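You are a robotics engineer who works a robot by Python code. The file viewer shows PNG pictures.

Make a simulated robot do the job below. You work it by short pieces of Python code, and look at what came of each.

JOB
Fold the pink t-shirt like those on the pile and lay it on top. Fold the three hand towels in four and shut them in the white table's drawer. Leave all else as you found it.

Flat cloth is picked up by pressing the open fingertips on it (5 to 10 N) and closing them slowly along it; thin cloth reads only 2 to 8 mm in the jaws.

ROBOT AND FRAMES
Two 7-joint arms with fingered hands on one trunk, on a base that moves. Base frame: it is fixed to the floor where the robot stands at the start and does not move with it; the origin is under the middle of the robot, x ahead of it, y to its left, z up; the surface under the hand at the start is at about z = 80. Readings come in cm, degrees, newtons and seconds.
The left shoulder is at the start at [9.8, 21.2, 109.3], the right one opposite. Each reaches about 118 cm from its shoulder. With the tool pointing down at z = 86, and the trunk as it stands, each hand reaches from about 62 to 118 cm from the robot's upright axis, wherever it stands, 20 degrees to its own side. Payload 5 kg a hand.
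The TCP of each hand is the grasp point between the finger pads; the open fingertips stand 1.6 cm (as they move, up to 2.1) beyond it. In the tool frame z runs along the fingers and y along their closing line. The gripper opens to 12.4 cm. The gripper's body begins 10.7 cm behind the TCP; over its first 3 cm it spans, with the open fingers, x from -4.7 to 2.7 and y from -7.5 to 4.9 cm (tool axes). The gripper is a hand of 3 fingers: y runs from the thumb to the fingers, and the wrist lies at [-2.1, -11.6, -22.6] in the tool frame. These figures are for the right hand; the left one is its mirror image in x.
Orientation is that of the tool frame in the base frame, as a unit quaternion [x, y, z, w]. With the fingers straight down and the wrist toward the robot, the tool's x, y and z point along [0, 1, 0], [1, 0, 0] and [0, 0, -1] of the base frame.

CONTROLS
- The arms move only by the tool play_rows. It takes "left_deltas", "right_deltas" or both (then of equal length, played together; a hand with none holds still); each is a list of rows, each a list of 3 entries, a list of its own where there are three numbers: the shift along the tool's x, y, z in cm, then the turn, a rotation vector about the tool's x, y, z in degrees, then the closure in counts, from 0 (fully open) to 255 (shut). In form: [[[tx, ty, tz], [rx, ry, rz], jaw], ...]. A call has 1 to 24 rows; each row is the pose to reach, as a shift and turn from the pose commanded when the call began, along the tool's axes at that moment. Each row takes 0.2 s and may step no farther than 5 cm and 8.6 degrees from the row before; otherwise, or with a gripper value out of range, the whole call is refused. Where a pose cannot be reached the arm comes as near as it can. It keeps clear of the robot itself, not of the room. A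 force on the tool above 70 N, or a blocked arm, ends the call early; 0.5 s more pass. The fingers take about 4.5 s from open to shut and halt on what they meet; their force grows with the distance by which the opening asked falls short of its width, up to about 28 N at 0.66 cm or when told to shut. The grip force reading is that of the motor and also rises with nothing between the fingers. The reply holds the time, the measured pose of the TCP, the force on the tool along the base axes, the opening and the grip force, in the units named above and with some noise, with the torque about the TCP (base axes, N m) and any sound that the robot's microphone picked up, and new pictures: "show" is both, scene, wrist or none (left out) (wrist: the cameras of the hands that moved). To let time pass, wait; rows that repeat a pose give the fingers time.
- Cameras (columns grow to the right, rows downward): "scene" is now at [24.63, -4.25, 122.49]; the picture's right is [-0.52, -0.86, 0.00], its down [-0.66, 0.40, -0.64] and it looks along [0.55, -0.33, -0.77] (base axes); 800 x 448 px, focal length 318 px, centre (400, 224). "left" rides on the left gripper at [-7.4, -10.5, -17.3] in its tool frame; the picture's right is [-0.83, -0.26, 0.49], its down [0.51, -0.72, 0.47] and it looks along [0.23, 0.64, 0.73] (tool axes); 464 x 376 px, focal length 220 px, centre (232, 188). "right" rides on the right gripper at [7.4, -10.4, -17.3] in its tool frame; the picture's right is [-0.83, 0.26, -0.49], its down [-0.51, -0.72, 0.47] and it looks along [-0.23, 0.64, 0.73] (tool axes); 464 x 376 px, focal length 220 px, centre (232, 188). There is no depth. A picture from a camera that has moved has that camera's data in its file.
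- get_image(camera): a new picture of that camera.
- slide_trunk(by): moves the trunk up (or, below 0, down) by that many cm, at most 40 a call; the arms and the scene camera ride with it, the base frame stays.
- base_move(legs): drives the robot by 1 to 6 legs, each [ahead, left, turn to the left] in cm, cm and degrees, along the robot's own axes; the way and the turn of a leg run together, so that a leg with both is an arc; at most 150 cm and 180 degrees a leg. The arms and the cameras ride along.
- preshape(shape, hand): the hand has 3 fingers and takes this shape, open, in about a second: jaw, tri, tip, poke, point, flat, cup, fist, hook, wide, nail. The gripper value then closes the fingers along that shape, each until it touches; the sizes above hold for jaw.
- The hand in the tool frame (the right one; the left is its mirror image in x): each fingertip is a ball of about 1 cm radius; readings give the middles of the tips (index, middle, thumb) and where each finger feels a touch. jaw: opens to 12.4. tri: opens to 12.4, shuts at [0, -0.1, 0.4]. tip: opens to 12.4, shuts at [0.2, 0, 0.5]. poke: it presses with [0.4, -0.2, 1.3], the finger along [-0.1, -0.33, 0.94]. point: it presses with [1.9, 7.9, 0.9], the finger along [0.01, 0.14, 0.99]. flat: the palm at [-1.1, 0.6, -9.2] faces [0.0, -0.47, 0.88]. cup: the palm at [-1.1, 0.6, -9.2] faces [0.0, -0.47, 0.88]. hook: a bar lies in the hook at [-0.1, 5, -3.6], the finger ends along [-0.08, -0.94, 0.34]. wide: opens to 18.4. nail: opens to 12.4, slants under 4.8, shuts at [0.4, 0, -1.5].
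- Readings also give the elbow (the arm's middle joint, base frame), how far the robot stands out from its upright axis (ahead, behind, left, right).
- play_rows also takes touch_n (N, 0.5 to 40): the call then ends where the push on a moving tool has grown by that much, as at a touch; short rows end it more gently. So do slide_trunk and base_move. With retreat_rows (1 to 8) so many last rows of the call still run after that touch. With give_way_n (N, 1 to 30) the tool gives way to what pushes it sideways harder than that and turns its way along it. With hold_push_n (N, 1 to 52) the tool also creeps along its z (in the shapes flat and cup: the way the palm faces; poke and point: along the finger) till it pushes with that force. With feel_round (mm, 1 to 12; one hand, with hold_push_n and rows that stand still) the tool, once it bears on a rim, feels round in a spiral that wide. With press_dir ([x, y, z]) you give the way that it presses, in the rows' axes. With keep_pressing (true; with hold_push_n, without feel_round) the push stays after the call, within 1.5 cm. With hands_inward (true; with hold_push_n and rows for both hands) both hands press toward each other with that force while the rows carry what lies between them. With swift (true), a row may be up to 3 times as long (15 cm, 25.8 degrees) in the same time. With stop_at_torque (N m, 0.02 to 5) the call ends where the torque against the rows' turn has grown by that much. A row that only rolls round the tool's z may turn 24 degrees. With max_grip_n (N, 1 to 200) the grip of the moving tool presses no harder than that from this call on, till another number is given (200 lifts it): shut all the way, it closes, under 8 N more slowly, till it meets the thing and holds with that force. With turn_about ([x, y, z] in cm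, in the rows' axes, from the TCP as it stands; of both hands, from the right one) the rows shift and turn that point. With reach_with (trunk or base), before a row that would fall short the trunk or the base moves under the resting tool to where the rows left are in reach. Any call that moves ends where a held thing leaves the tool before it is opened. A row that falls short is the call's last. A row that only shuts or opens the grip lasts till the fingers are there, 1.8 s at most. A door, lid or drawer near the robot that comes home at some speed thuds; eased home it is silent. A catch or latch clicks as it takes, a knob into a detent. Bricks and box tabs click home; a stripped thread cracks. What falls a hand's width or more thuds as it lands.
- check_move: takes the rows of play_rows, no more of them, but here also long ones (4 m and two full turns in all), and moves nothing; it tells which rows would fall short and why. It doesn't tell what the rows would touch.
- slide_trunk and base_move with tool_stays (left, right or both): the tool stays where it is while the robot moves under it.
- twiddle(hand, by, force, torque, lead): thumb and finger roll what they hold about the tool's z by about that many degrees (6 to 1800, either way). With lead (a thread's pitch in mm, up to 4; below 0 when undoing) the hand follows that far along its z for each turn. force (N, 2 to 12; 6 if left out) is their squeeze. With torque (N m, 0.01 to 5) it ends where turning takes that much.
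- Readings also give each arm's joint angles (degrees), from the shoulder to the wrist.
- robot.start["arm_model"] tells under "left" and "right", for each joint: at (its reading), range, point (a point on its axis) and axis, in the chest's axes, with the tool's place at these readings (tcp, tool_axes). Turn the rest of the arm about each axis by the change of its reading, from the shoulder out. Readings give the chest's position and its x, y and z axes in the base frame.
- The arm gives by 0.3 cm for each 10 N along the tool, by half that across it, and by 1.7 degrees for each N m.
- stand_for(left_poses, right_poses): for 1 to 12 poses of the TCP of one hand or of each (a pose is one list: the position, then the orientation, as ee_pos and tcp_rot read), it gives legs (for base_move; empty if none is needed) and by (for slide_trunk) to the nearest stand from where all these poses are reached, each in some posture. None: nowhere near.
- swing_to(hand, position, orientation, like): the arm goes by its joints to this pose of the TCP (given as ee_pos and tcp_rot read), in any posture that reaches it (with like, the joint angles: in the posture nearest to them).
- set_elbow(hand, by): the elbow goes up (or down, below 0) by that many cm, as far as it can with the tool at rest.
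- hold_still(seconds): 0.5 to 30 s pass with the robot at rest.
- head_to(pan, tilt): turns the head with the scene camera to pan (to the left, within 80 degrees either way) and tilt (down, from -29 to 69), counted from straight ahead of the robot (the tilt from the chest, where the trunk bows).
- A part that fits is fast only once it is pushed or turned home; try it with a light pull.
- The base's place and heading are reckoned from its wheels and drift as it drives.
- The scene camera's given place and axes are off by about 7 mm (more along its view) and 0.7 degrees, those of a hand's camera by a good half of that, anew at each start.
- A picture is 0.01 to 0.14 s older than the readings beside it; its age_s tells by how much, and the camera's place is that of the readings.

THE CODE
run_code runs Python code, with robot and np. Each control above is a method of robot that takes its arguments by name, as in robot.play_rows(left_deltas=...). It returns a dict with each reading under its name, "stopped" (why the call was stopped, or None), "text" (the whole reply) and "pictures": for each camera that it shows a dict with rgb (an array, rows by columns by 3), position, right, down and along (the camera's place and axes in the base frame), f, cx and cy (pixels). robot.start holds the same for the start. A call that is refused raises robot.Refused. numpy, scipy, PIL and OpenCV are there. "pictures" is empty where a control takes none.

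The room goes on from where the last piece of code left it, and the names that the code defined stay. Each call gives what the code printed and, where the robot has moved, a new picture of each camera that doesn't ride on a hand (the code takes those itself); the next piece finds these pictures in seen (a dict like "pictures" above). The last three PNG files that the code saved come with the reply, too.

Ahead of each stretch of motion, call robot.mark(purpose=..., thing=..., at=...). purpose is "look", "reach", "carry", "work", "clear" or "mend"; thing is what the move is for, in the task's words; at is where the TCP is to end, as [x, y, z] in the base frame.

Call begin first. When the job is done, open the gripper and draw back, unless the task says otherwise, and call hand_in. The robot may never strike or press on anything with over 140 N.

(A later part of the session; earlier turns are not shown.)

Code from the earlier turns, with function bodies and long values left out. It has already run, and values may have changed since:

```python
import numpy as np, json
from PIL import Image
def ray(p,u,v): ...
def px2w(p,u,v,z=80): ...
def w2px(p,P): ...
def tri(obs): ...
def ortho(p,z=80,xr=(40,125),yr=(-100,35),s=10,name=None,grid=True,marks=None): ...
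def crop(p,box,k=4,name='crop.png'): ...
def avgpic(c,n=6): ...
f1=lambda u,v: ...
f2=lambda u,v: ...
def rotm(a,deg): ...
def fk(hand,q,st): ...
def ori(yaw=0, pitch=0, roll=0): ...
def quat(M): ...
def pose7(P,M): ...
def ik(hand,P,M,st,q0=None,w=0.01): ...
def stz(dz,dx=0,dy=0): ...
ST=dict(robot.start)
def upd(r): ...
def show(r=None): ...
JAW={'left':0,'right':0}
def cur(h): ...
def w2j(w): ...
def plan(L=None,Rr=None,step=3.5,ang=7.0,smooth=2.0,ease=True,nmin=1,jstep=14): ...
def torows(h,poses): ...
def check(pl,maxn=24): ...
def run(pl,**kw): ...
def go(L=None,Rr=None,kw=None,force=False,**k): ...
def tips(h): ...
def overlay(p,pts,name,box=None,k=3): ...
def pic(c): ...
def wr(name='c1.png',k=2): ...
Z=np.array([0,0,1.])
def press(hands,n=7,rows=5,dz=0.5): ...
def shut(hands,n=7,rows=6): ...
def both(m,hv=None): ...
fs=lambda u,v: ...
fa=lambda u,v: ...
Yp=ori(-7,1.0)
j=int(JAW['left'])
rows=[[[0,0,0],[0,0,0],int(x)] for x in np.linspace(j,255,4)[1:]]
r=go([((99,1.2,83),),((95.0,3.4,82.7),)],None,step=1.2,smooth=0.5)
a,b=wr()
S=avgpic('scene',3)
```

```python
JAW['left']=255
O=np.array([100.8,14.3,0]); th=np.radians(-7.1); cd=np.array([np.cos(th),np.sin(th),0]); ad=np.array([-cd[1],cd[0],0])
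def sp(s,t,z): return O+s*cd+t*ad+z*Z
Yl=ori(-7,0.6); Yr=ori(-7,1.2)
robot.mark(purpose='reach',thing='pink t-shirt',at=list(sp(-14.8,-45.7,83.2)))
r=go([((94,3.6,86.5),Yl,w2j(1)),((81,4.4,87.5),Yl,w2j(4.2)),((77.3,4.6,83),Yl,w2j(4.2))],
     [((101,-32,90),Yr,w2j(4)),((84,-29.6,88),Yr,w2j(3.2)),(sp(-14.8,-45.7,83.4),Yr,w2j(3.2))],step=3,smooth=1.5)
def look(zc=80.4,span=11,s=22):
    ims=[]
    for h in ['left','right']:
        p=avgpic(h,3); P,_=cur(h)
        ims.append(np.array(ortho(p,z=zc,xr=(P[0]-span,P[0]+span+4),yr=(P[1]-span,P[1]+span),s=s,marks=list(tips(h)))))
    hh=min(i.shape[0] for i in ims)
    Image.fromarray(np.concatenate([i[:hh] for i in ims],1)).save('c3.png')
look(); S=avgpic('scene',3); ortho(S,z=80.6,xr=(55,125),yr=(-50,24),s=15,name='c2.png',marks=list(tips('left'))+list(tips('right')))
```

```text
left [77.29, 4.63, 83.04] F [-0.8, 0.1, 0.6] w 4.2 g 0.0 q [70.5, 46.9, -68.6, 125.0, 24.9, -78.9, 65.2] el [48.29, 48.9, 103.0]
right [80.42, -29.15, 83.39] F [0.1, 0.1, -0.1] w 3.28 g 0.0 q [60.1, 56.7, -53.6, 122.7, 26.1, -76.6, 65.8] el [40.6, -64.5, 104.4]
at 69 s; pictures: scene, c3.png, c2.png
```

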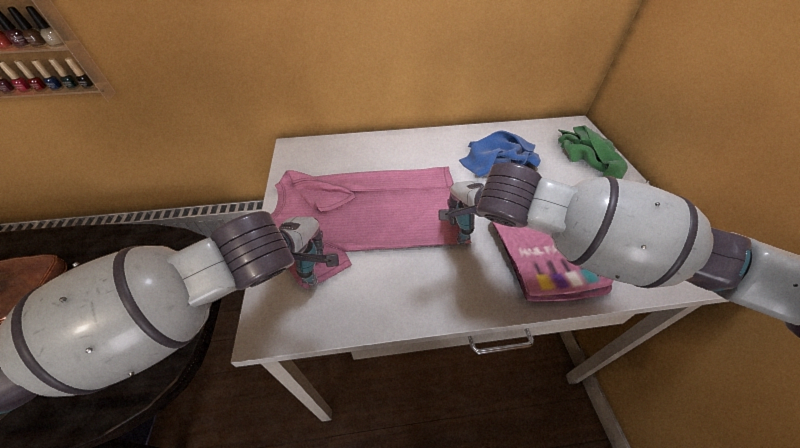

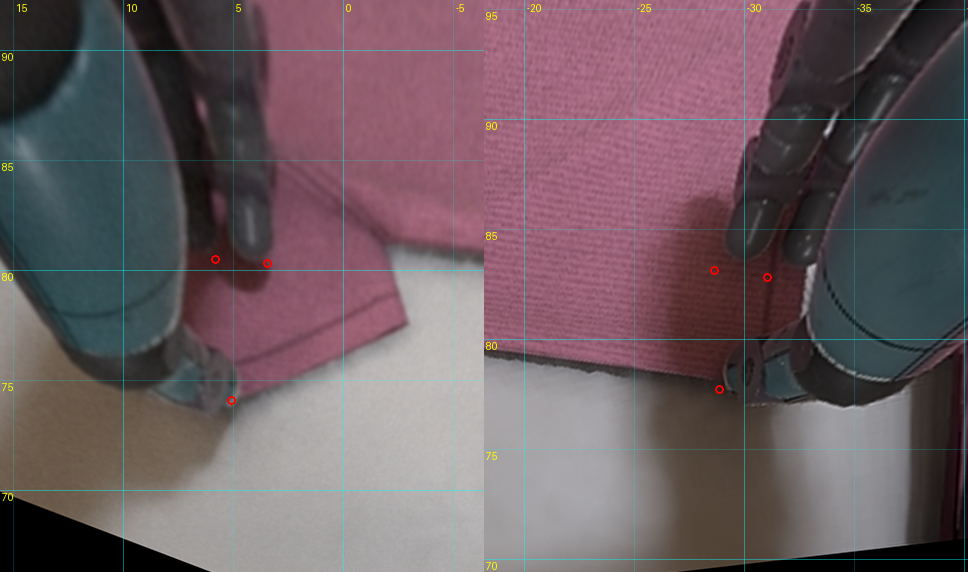

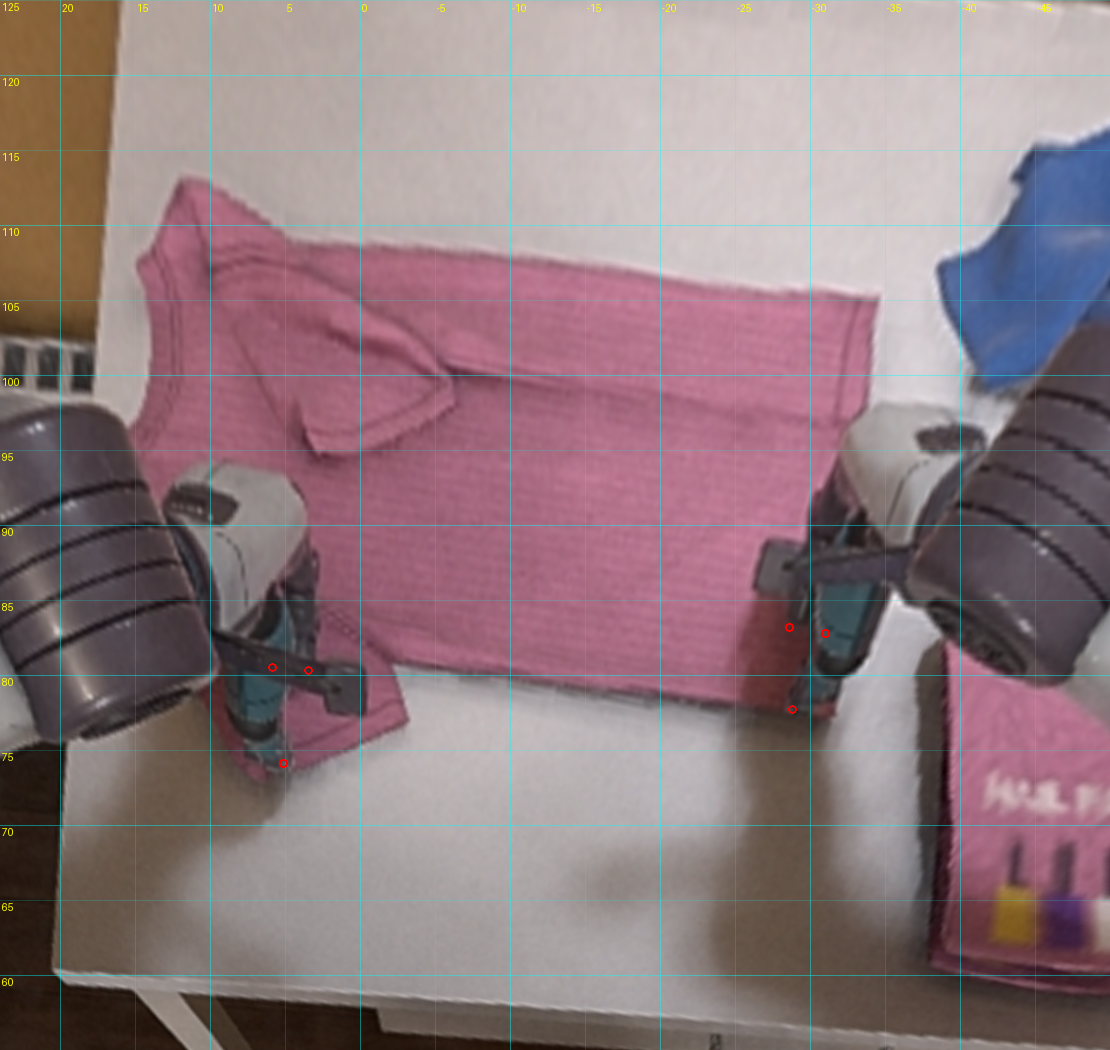

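```python
robot.mark(purpose='work',thing='pink t-shirt',at=list(sp(-13,-45.7,82.2)))
def pinch(hands,dz,n=6,fix=0.0,grip=15,nrow=None,pre=(0,0)):
    """press down (dz per hand), then close; fix=+1: fingers stay, -1: thumb stays"""
    d={h+'_deltas':[[[pre[0],pre[1],dz[h]*k],[0,0,0],int(round(JAW[h]))] for k in (0.5,1,1,1,1,1)] for h in hands}
    r=upd(robot.play_rows(hold_push_n=n,**d)); show(r); print([(h,ST[h+'_torque']) for h in hands])
    if r['stopped']: return r
    return closeh(hands,n,fix,grip,nrow)
def closeh(hands,n=6,fix=0.0,grip=15,nrow=None):
    N=nrow or int(max((255-JAW[h])/11 for h in hands))+1
    d={}
    for h in hands:
        w=ST[h+'_width']-0.7
        d[h+'_deltas']=[[[0,round(fix*w/2*min(1,k/(N-1)),3),0],[0,0,0],int(round(JAW[h]+(255-JAW[h])*k/N))] for k in range(1,N+1)]
        d[h+'_deltas']+=[d[h+'_deltas'][-1]]*2
    kw=dict(max_grip_n=grip)
    if n: kw['hold_push_n']=n
    r=upd(robot.play_rows(**d,**kw))
    for h in hands: JAW[h]=255
    show(r); print([(h,ST[h+'_fingertips']) for h in hands]); return r
r=pinch(['left','right'],{'left':1.2,'right':1.0},n=6,fix=1,grip=15,pre=(0,0.4))
a,b=wr()
```

```text
left [77.7, 4.58, 81.76] F [0.0, 1.8, 6.9] w 3.98 g 0.0 q [69.6, 46.3, -68.7, 123.4, 24.0, -77.7, 64.8] el [48.2, 48.51, 102.31]
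right [80.87, -29.26, 82.23] F [1.0, -0.2, 7.2] w 3.21 g 0.1 q [59.5, 56.1, -53.7, 121.2, 25.4, -75.5, 65.5] el [40.62, -64.2, 103.89]
[('left', [0.0, 0.0, 0.0]), ('right', [0.01, 0.17, 0.0])]
left [79.32, 4.36, 81.47] F [-1.4, -0.2, 6.4] w 1.14 g 14.4 q [70.0, 45.4, -68.4, 121.1, 24.5, -76.6, 63.7] el [48.8, 47.9, 102.08]
right [82.06, -29.36, 82.04] F [-1.2, 0.2, 6.9] w 1.03 g 14.9 q [59.9, 55.3, -53.6, 119.5, 25.6, -74.8, 64.5] el [41.09, -63.8, 103.62]
[('left', [[-0.93, 1.03, 0.3], [1.45, 1.01, 0.34], [-0.1, -0.94, 0.08]]), ('right', [[0.83, 1.13, 0.33], [-1.56, 1.15, 0.22], [0.12, -0.69, 0.11]])]
at 73 s; pictures: scene, c1.png
```

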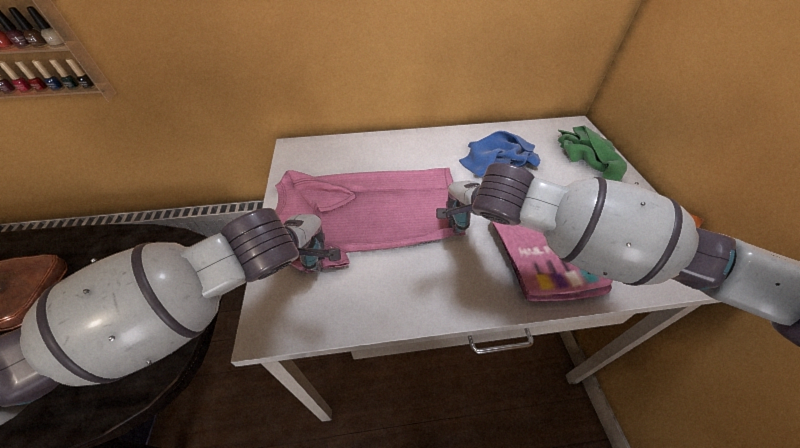

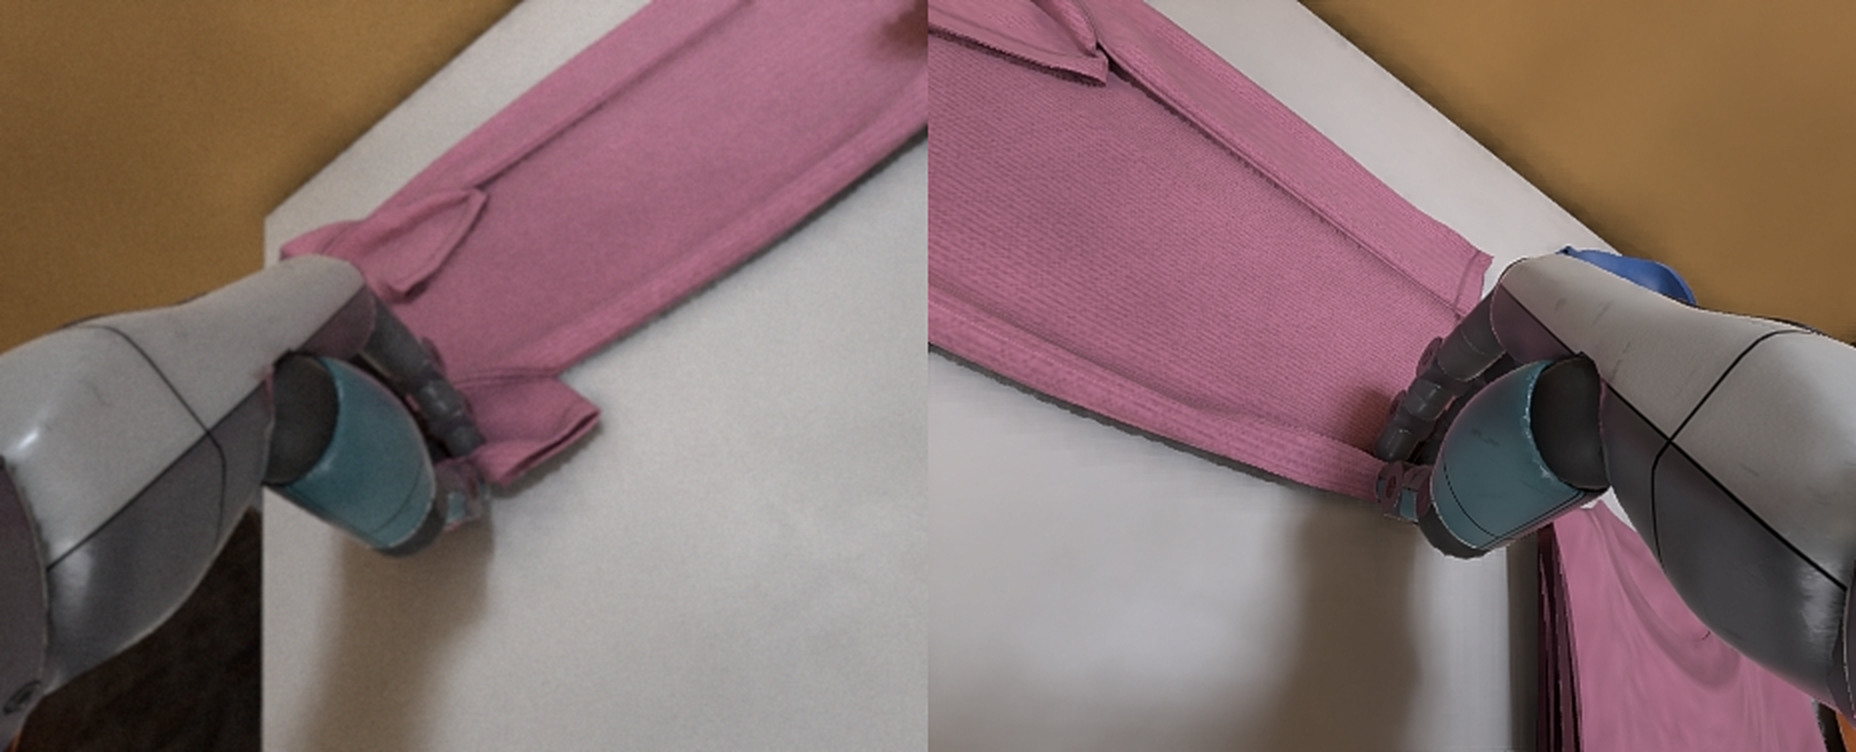

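```python
def st_(P): return float((P-O)@cd),float((P-O)@ad)
sl,tl=st_(cur('left')[0]); sr,tr=st_(cur('right')[0]); print(sl,tl,sr,tr)
Lw=[(sp(-17.5,tl,86),ori(-7,0)),(sp(-11,tl+.2,89.3),ori(-7,-6)),(sp(-5,tl+.3,87.5),ori(-7,-14)),(sp(-1.5,tl+.3,84),ori(-7,-20))]
Rw=[(sp(-12.5,tr,84),ori(-7,0)),(sp(-10.5,tr-.1,85.2),ori(-7,-7)),(sp(-8.5,tr-.2,85),ori(-7,-16)),(sp(-7,tr-.2,84),ori(-7,-24))]
robot.mark(purpose='work',thing='pink t-shirt',at=list(Lw[-1][0]))
r=go(Lw,Rw,step=1.8,smooth=1.2)
a,b=wr(); S=avgpic('scene',3); ortho(S,z=81,xr=(55,125),yr=(-50,24),s=15,name='c2.png')
```

```text
-20.0866913469798 -12.518739182967542 -13.199860041484143 -45.641504082197265
left [97.83, 2.42, 83.7] F [-0.9, -1.0, 0.6] w 0.2 g 15.3 q [85.6, 26.0, -64.5, 78.9, 51.5, -82.1, 39.0] el [61.81, 34.29, 106.31]
right [88.25, -30.36, 83.63] F [-0.1, 0.7, -0.1] w 0.48 g 15.2 q [73.8, 45.0, -52.9, 95.8, 53.4, -88.8, 46.0] el [50.79, -57.91, 104.7]
at 77 s; pictures: scene, c1.png, c2.png
```

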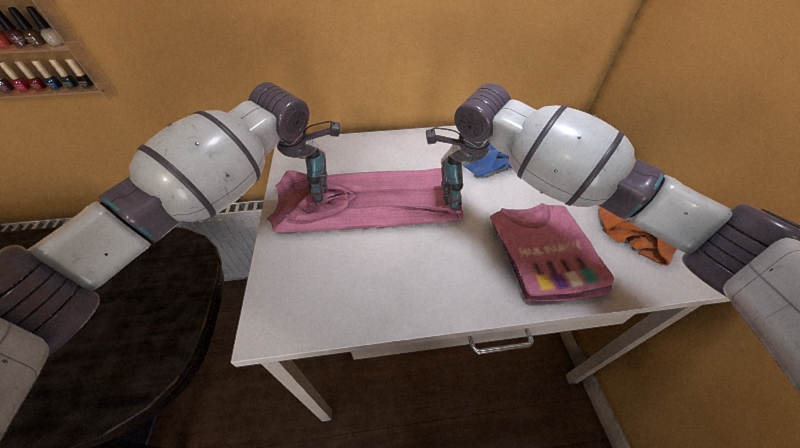

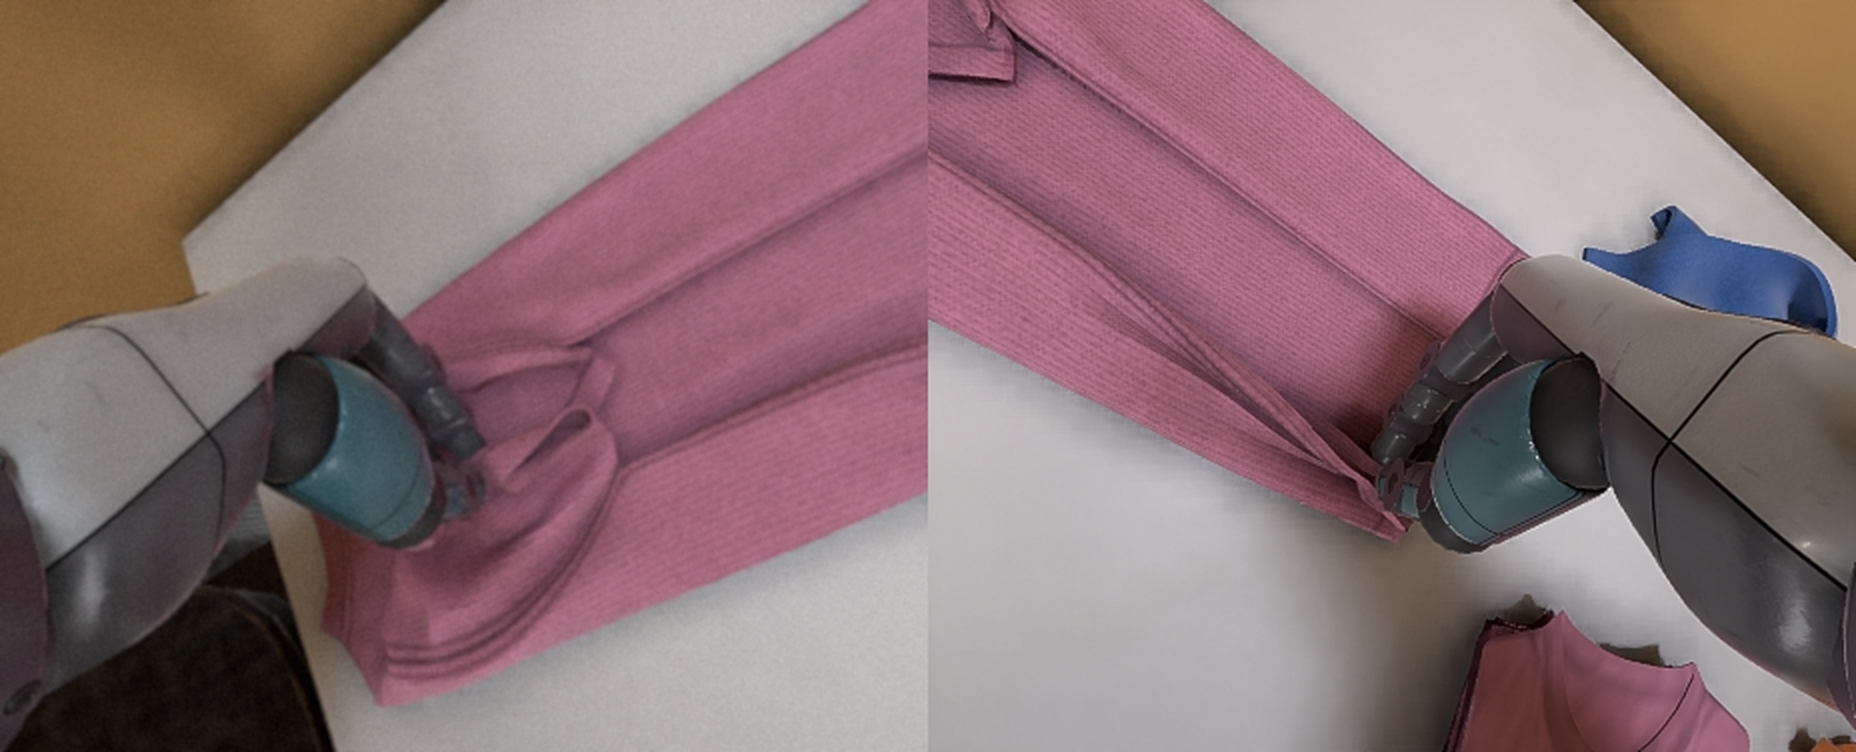

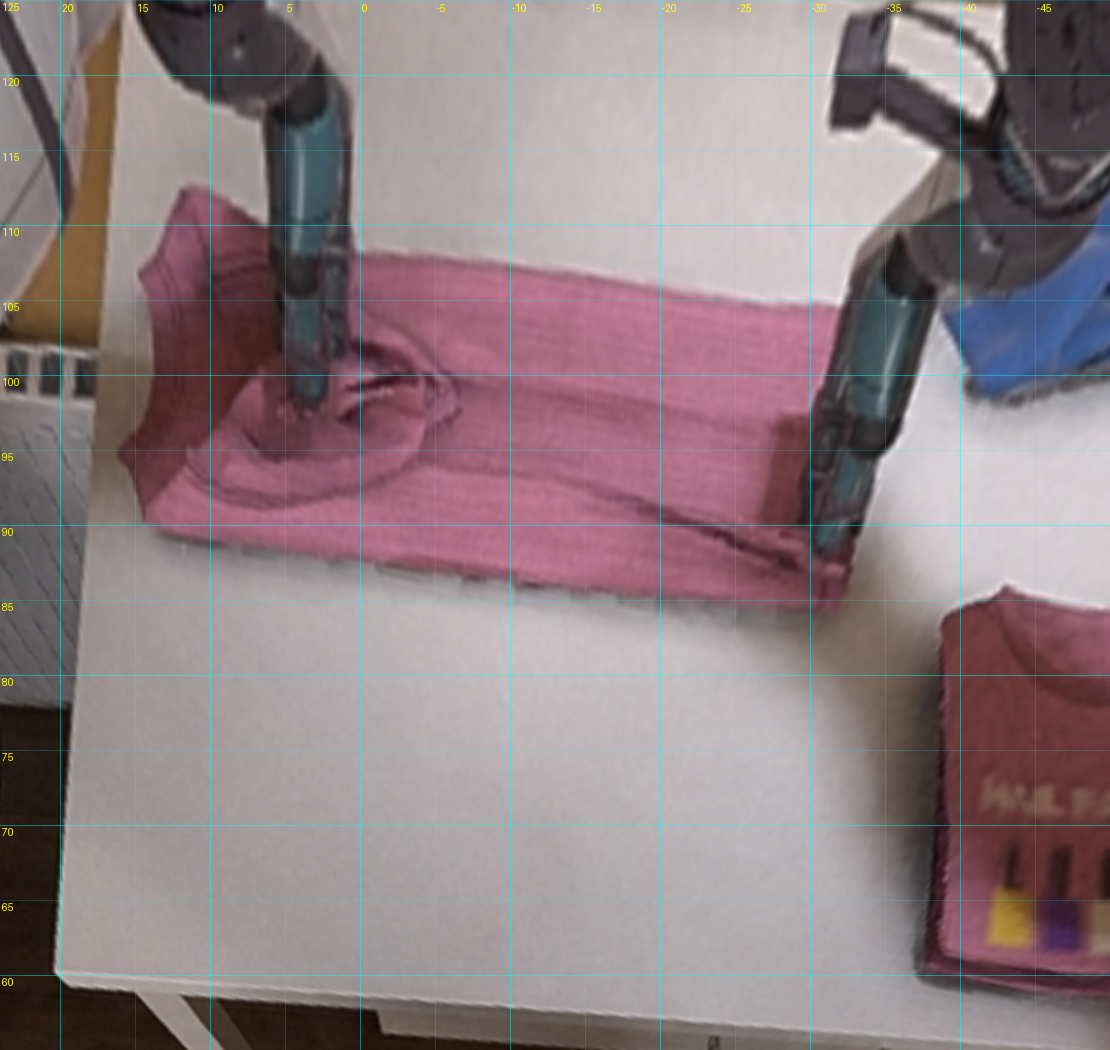

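```python
Lw=[(sp(1.7,tl+.3,84.0),ori(-7,-20))]
Rw=[(sp(-5.2,tr-.2,83.7),ori(-7,-24))]
robot.mark(purpose='work',thing='pink t-shirt',at=list(Lw[-1][0]))
r=go(Lw,Rw,step=1.0)
a,b=wr(); S=avgpic('scene',3); ortho(S,z=81,xr=(55,125),yr=(-50,24),s=15,name='c2.png')
```

```text
left [100.99, 2.04, 83.87] F [-0.7, -0.8, 0.1] w 0.2 g 14.5 q [87.9, 23.0, -65.1, 71.9, 52.7, -80.5, 36.0] el [63.41, 32.01, 107.39]
right [89.96, -30.55, 83.68] F [0.2, 0.7, -0.2] w 0.48 g 15.3 q [74.9, 43.7, -52.8, 93.0, 53.3, -88.6, 44.5] el [51.81, -57.1, 104.79]
at 80 s; pictures: scene, c1.png, c2.png
```

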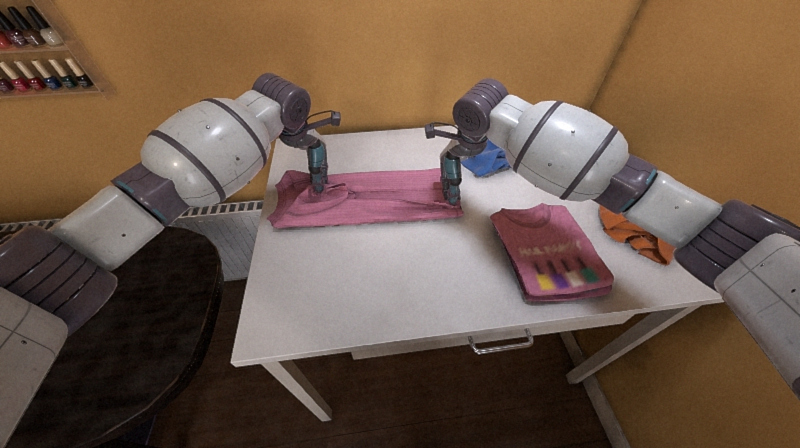

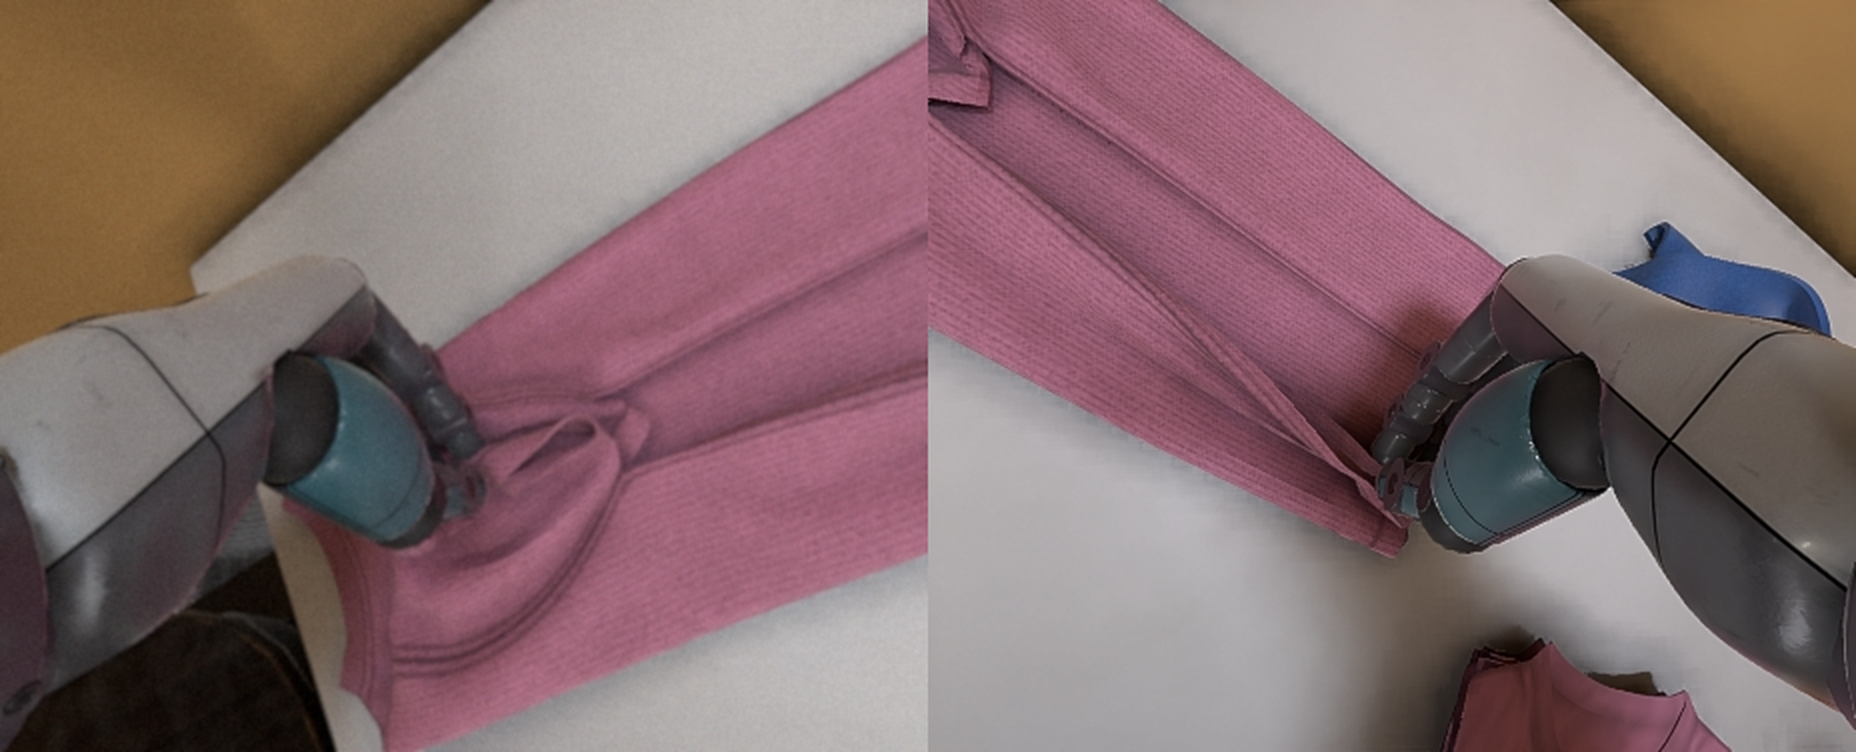

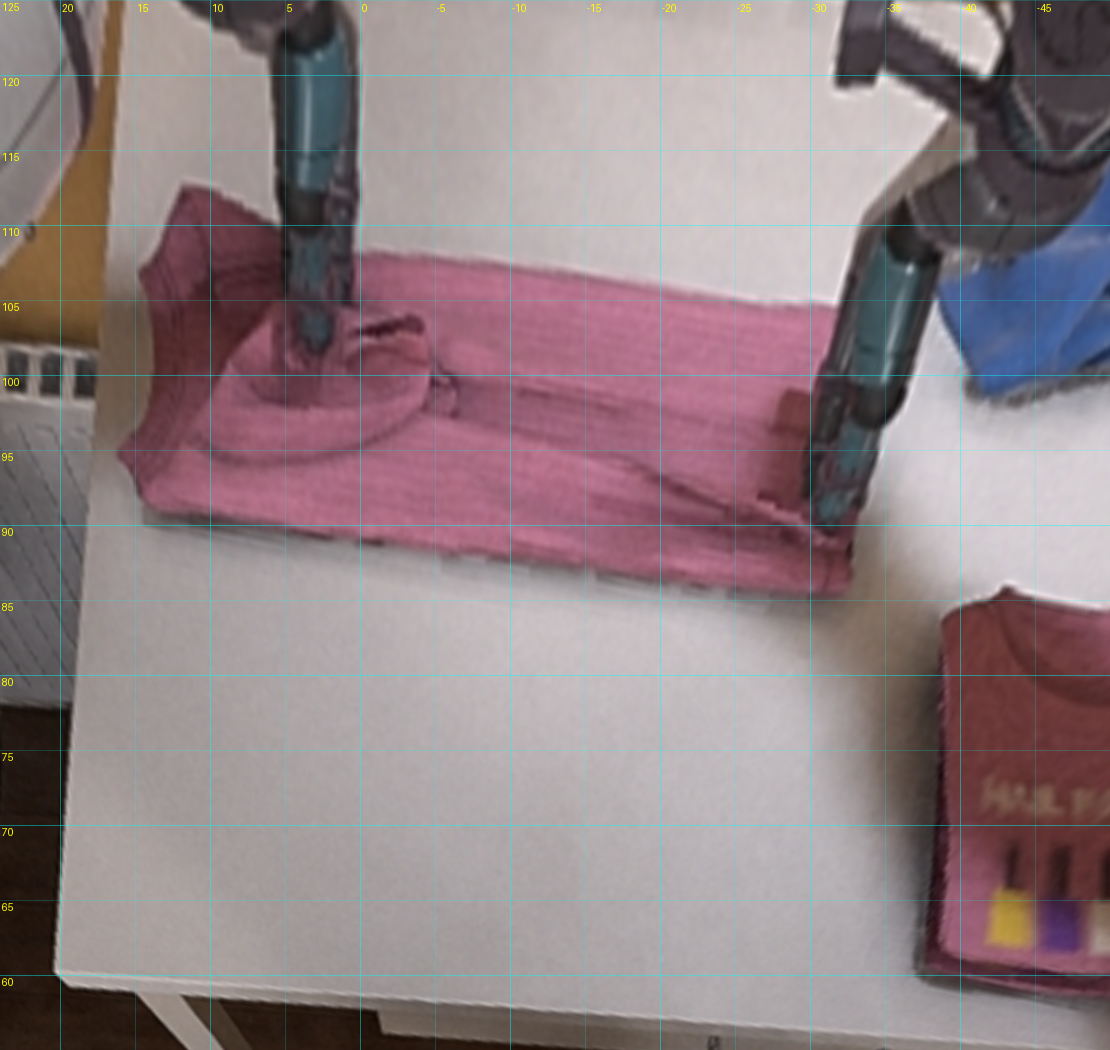

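```python
PL,_=cur('left'); PR,_=cur('right')
robot.mark(purpose='clear',thing='pink t-shirt',at=list(PR+6*cd+7*Z))
r=go([(PL+0.8*cd+1.0*Z,ori(-7,-14),w2j(3.2)),(PL+5.5*cd+1.6*Z,ori(-7,-5),w2j(4)),(PL+6*cd+7*Z,ori(-12,0),w2j(4))],
     [(PR+0.8*cd+0.9*Z,ori(-7,-16),w2j(3.2)),(PR+6*cd+0.6*Z,ori(-7,-5),w2j(4)),(PR+6.5*cd+7*Z,ori(0,0),w2j(4))],step=1.6,smooth=0.7,jstep=12)
a,b=wr(); S=avgpic('scene',4); ortho(S,z=81,xr=(75,120),yr=(-42,22),s=20,name='c2.png')
```

```text
left [106.93, 1.22, 90.94] F [-0.6, -0.2, -0.2] w 3.94 g 0.1 q [88.8, 26.3, -63.5, 78.9, 43.3, -67.8, 36.0] el [62.8, 34.49, 108.6]
right [96.4, -31.39, 90.69] F [0.0, 0.2, 0.2] w 3.74 g 0.1 q [74.7, 47.9, -50.7, 100.5, 41.4, -73.3, 42.6] el [49.89, -59.69, 106.28]
at 83 s; pictures: scene, c1.png, c2.png
```

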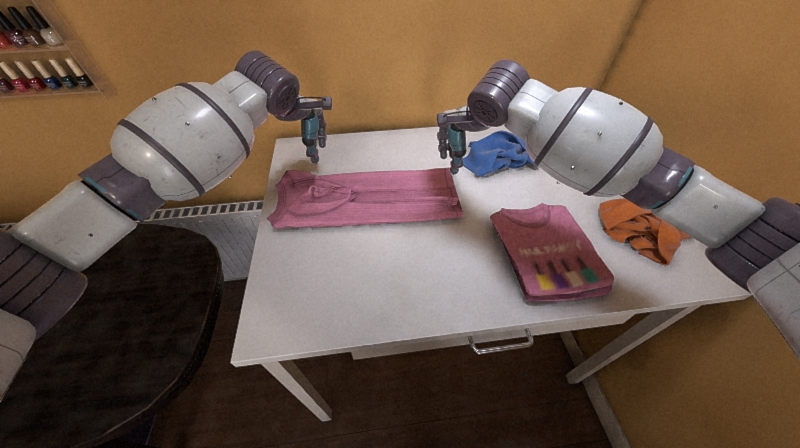

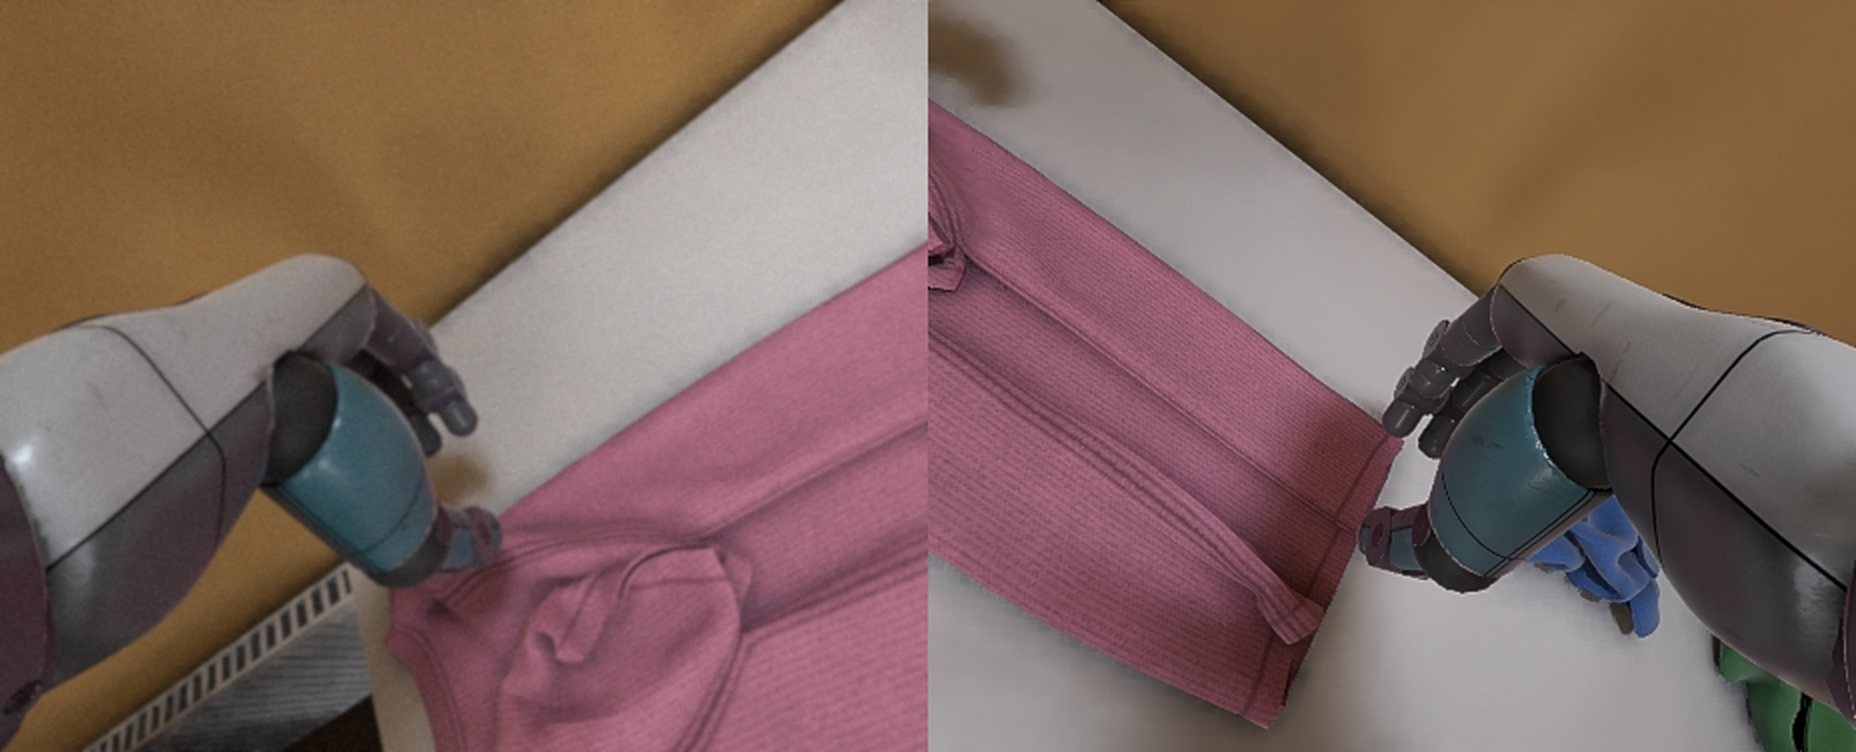

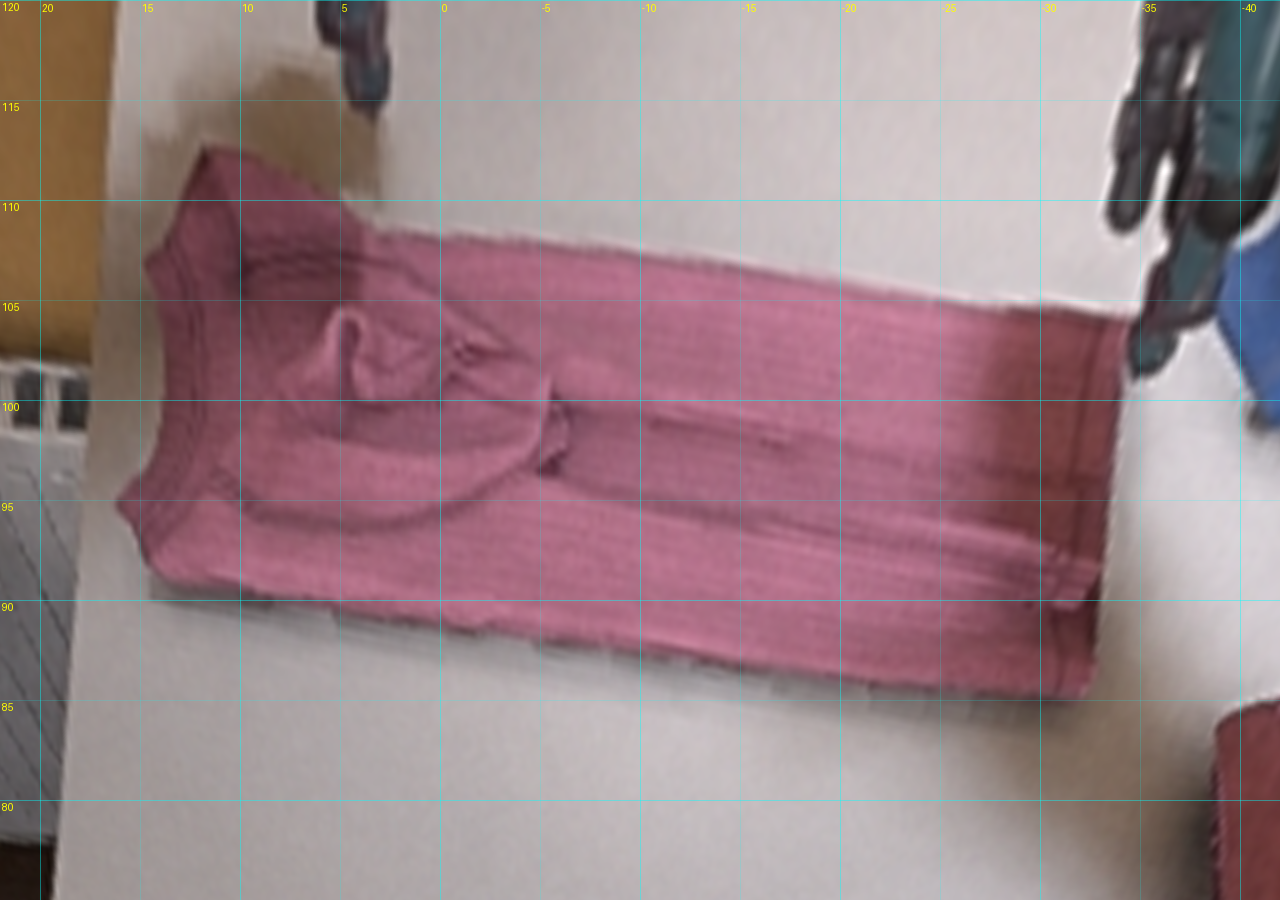

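```python
S=avgpic('scene',6); a=avgpic('left',6); b=avgpic('right',6)
crop(S,(262,160,372,240),12,'c1.png'); crop(a,(180,230,400,376),6,'c2.png')
ortho(b,z=81,xr=(80,110),yr=(-38,-10),s=28,name='c3.png')
```

```text
at 83 s; pictures: c1.png, c2.png, c3.png
```

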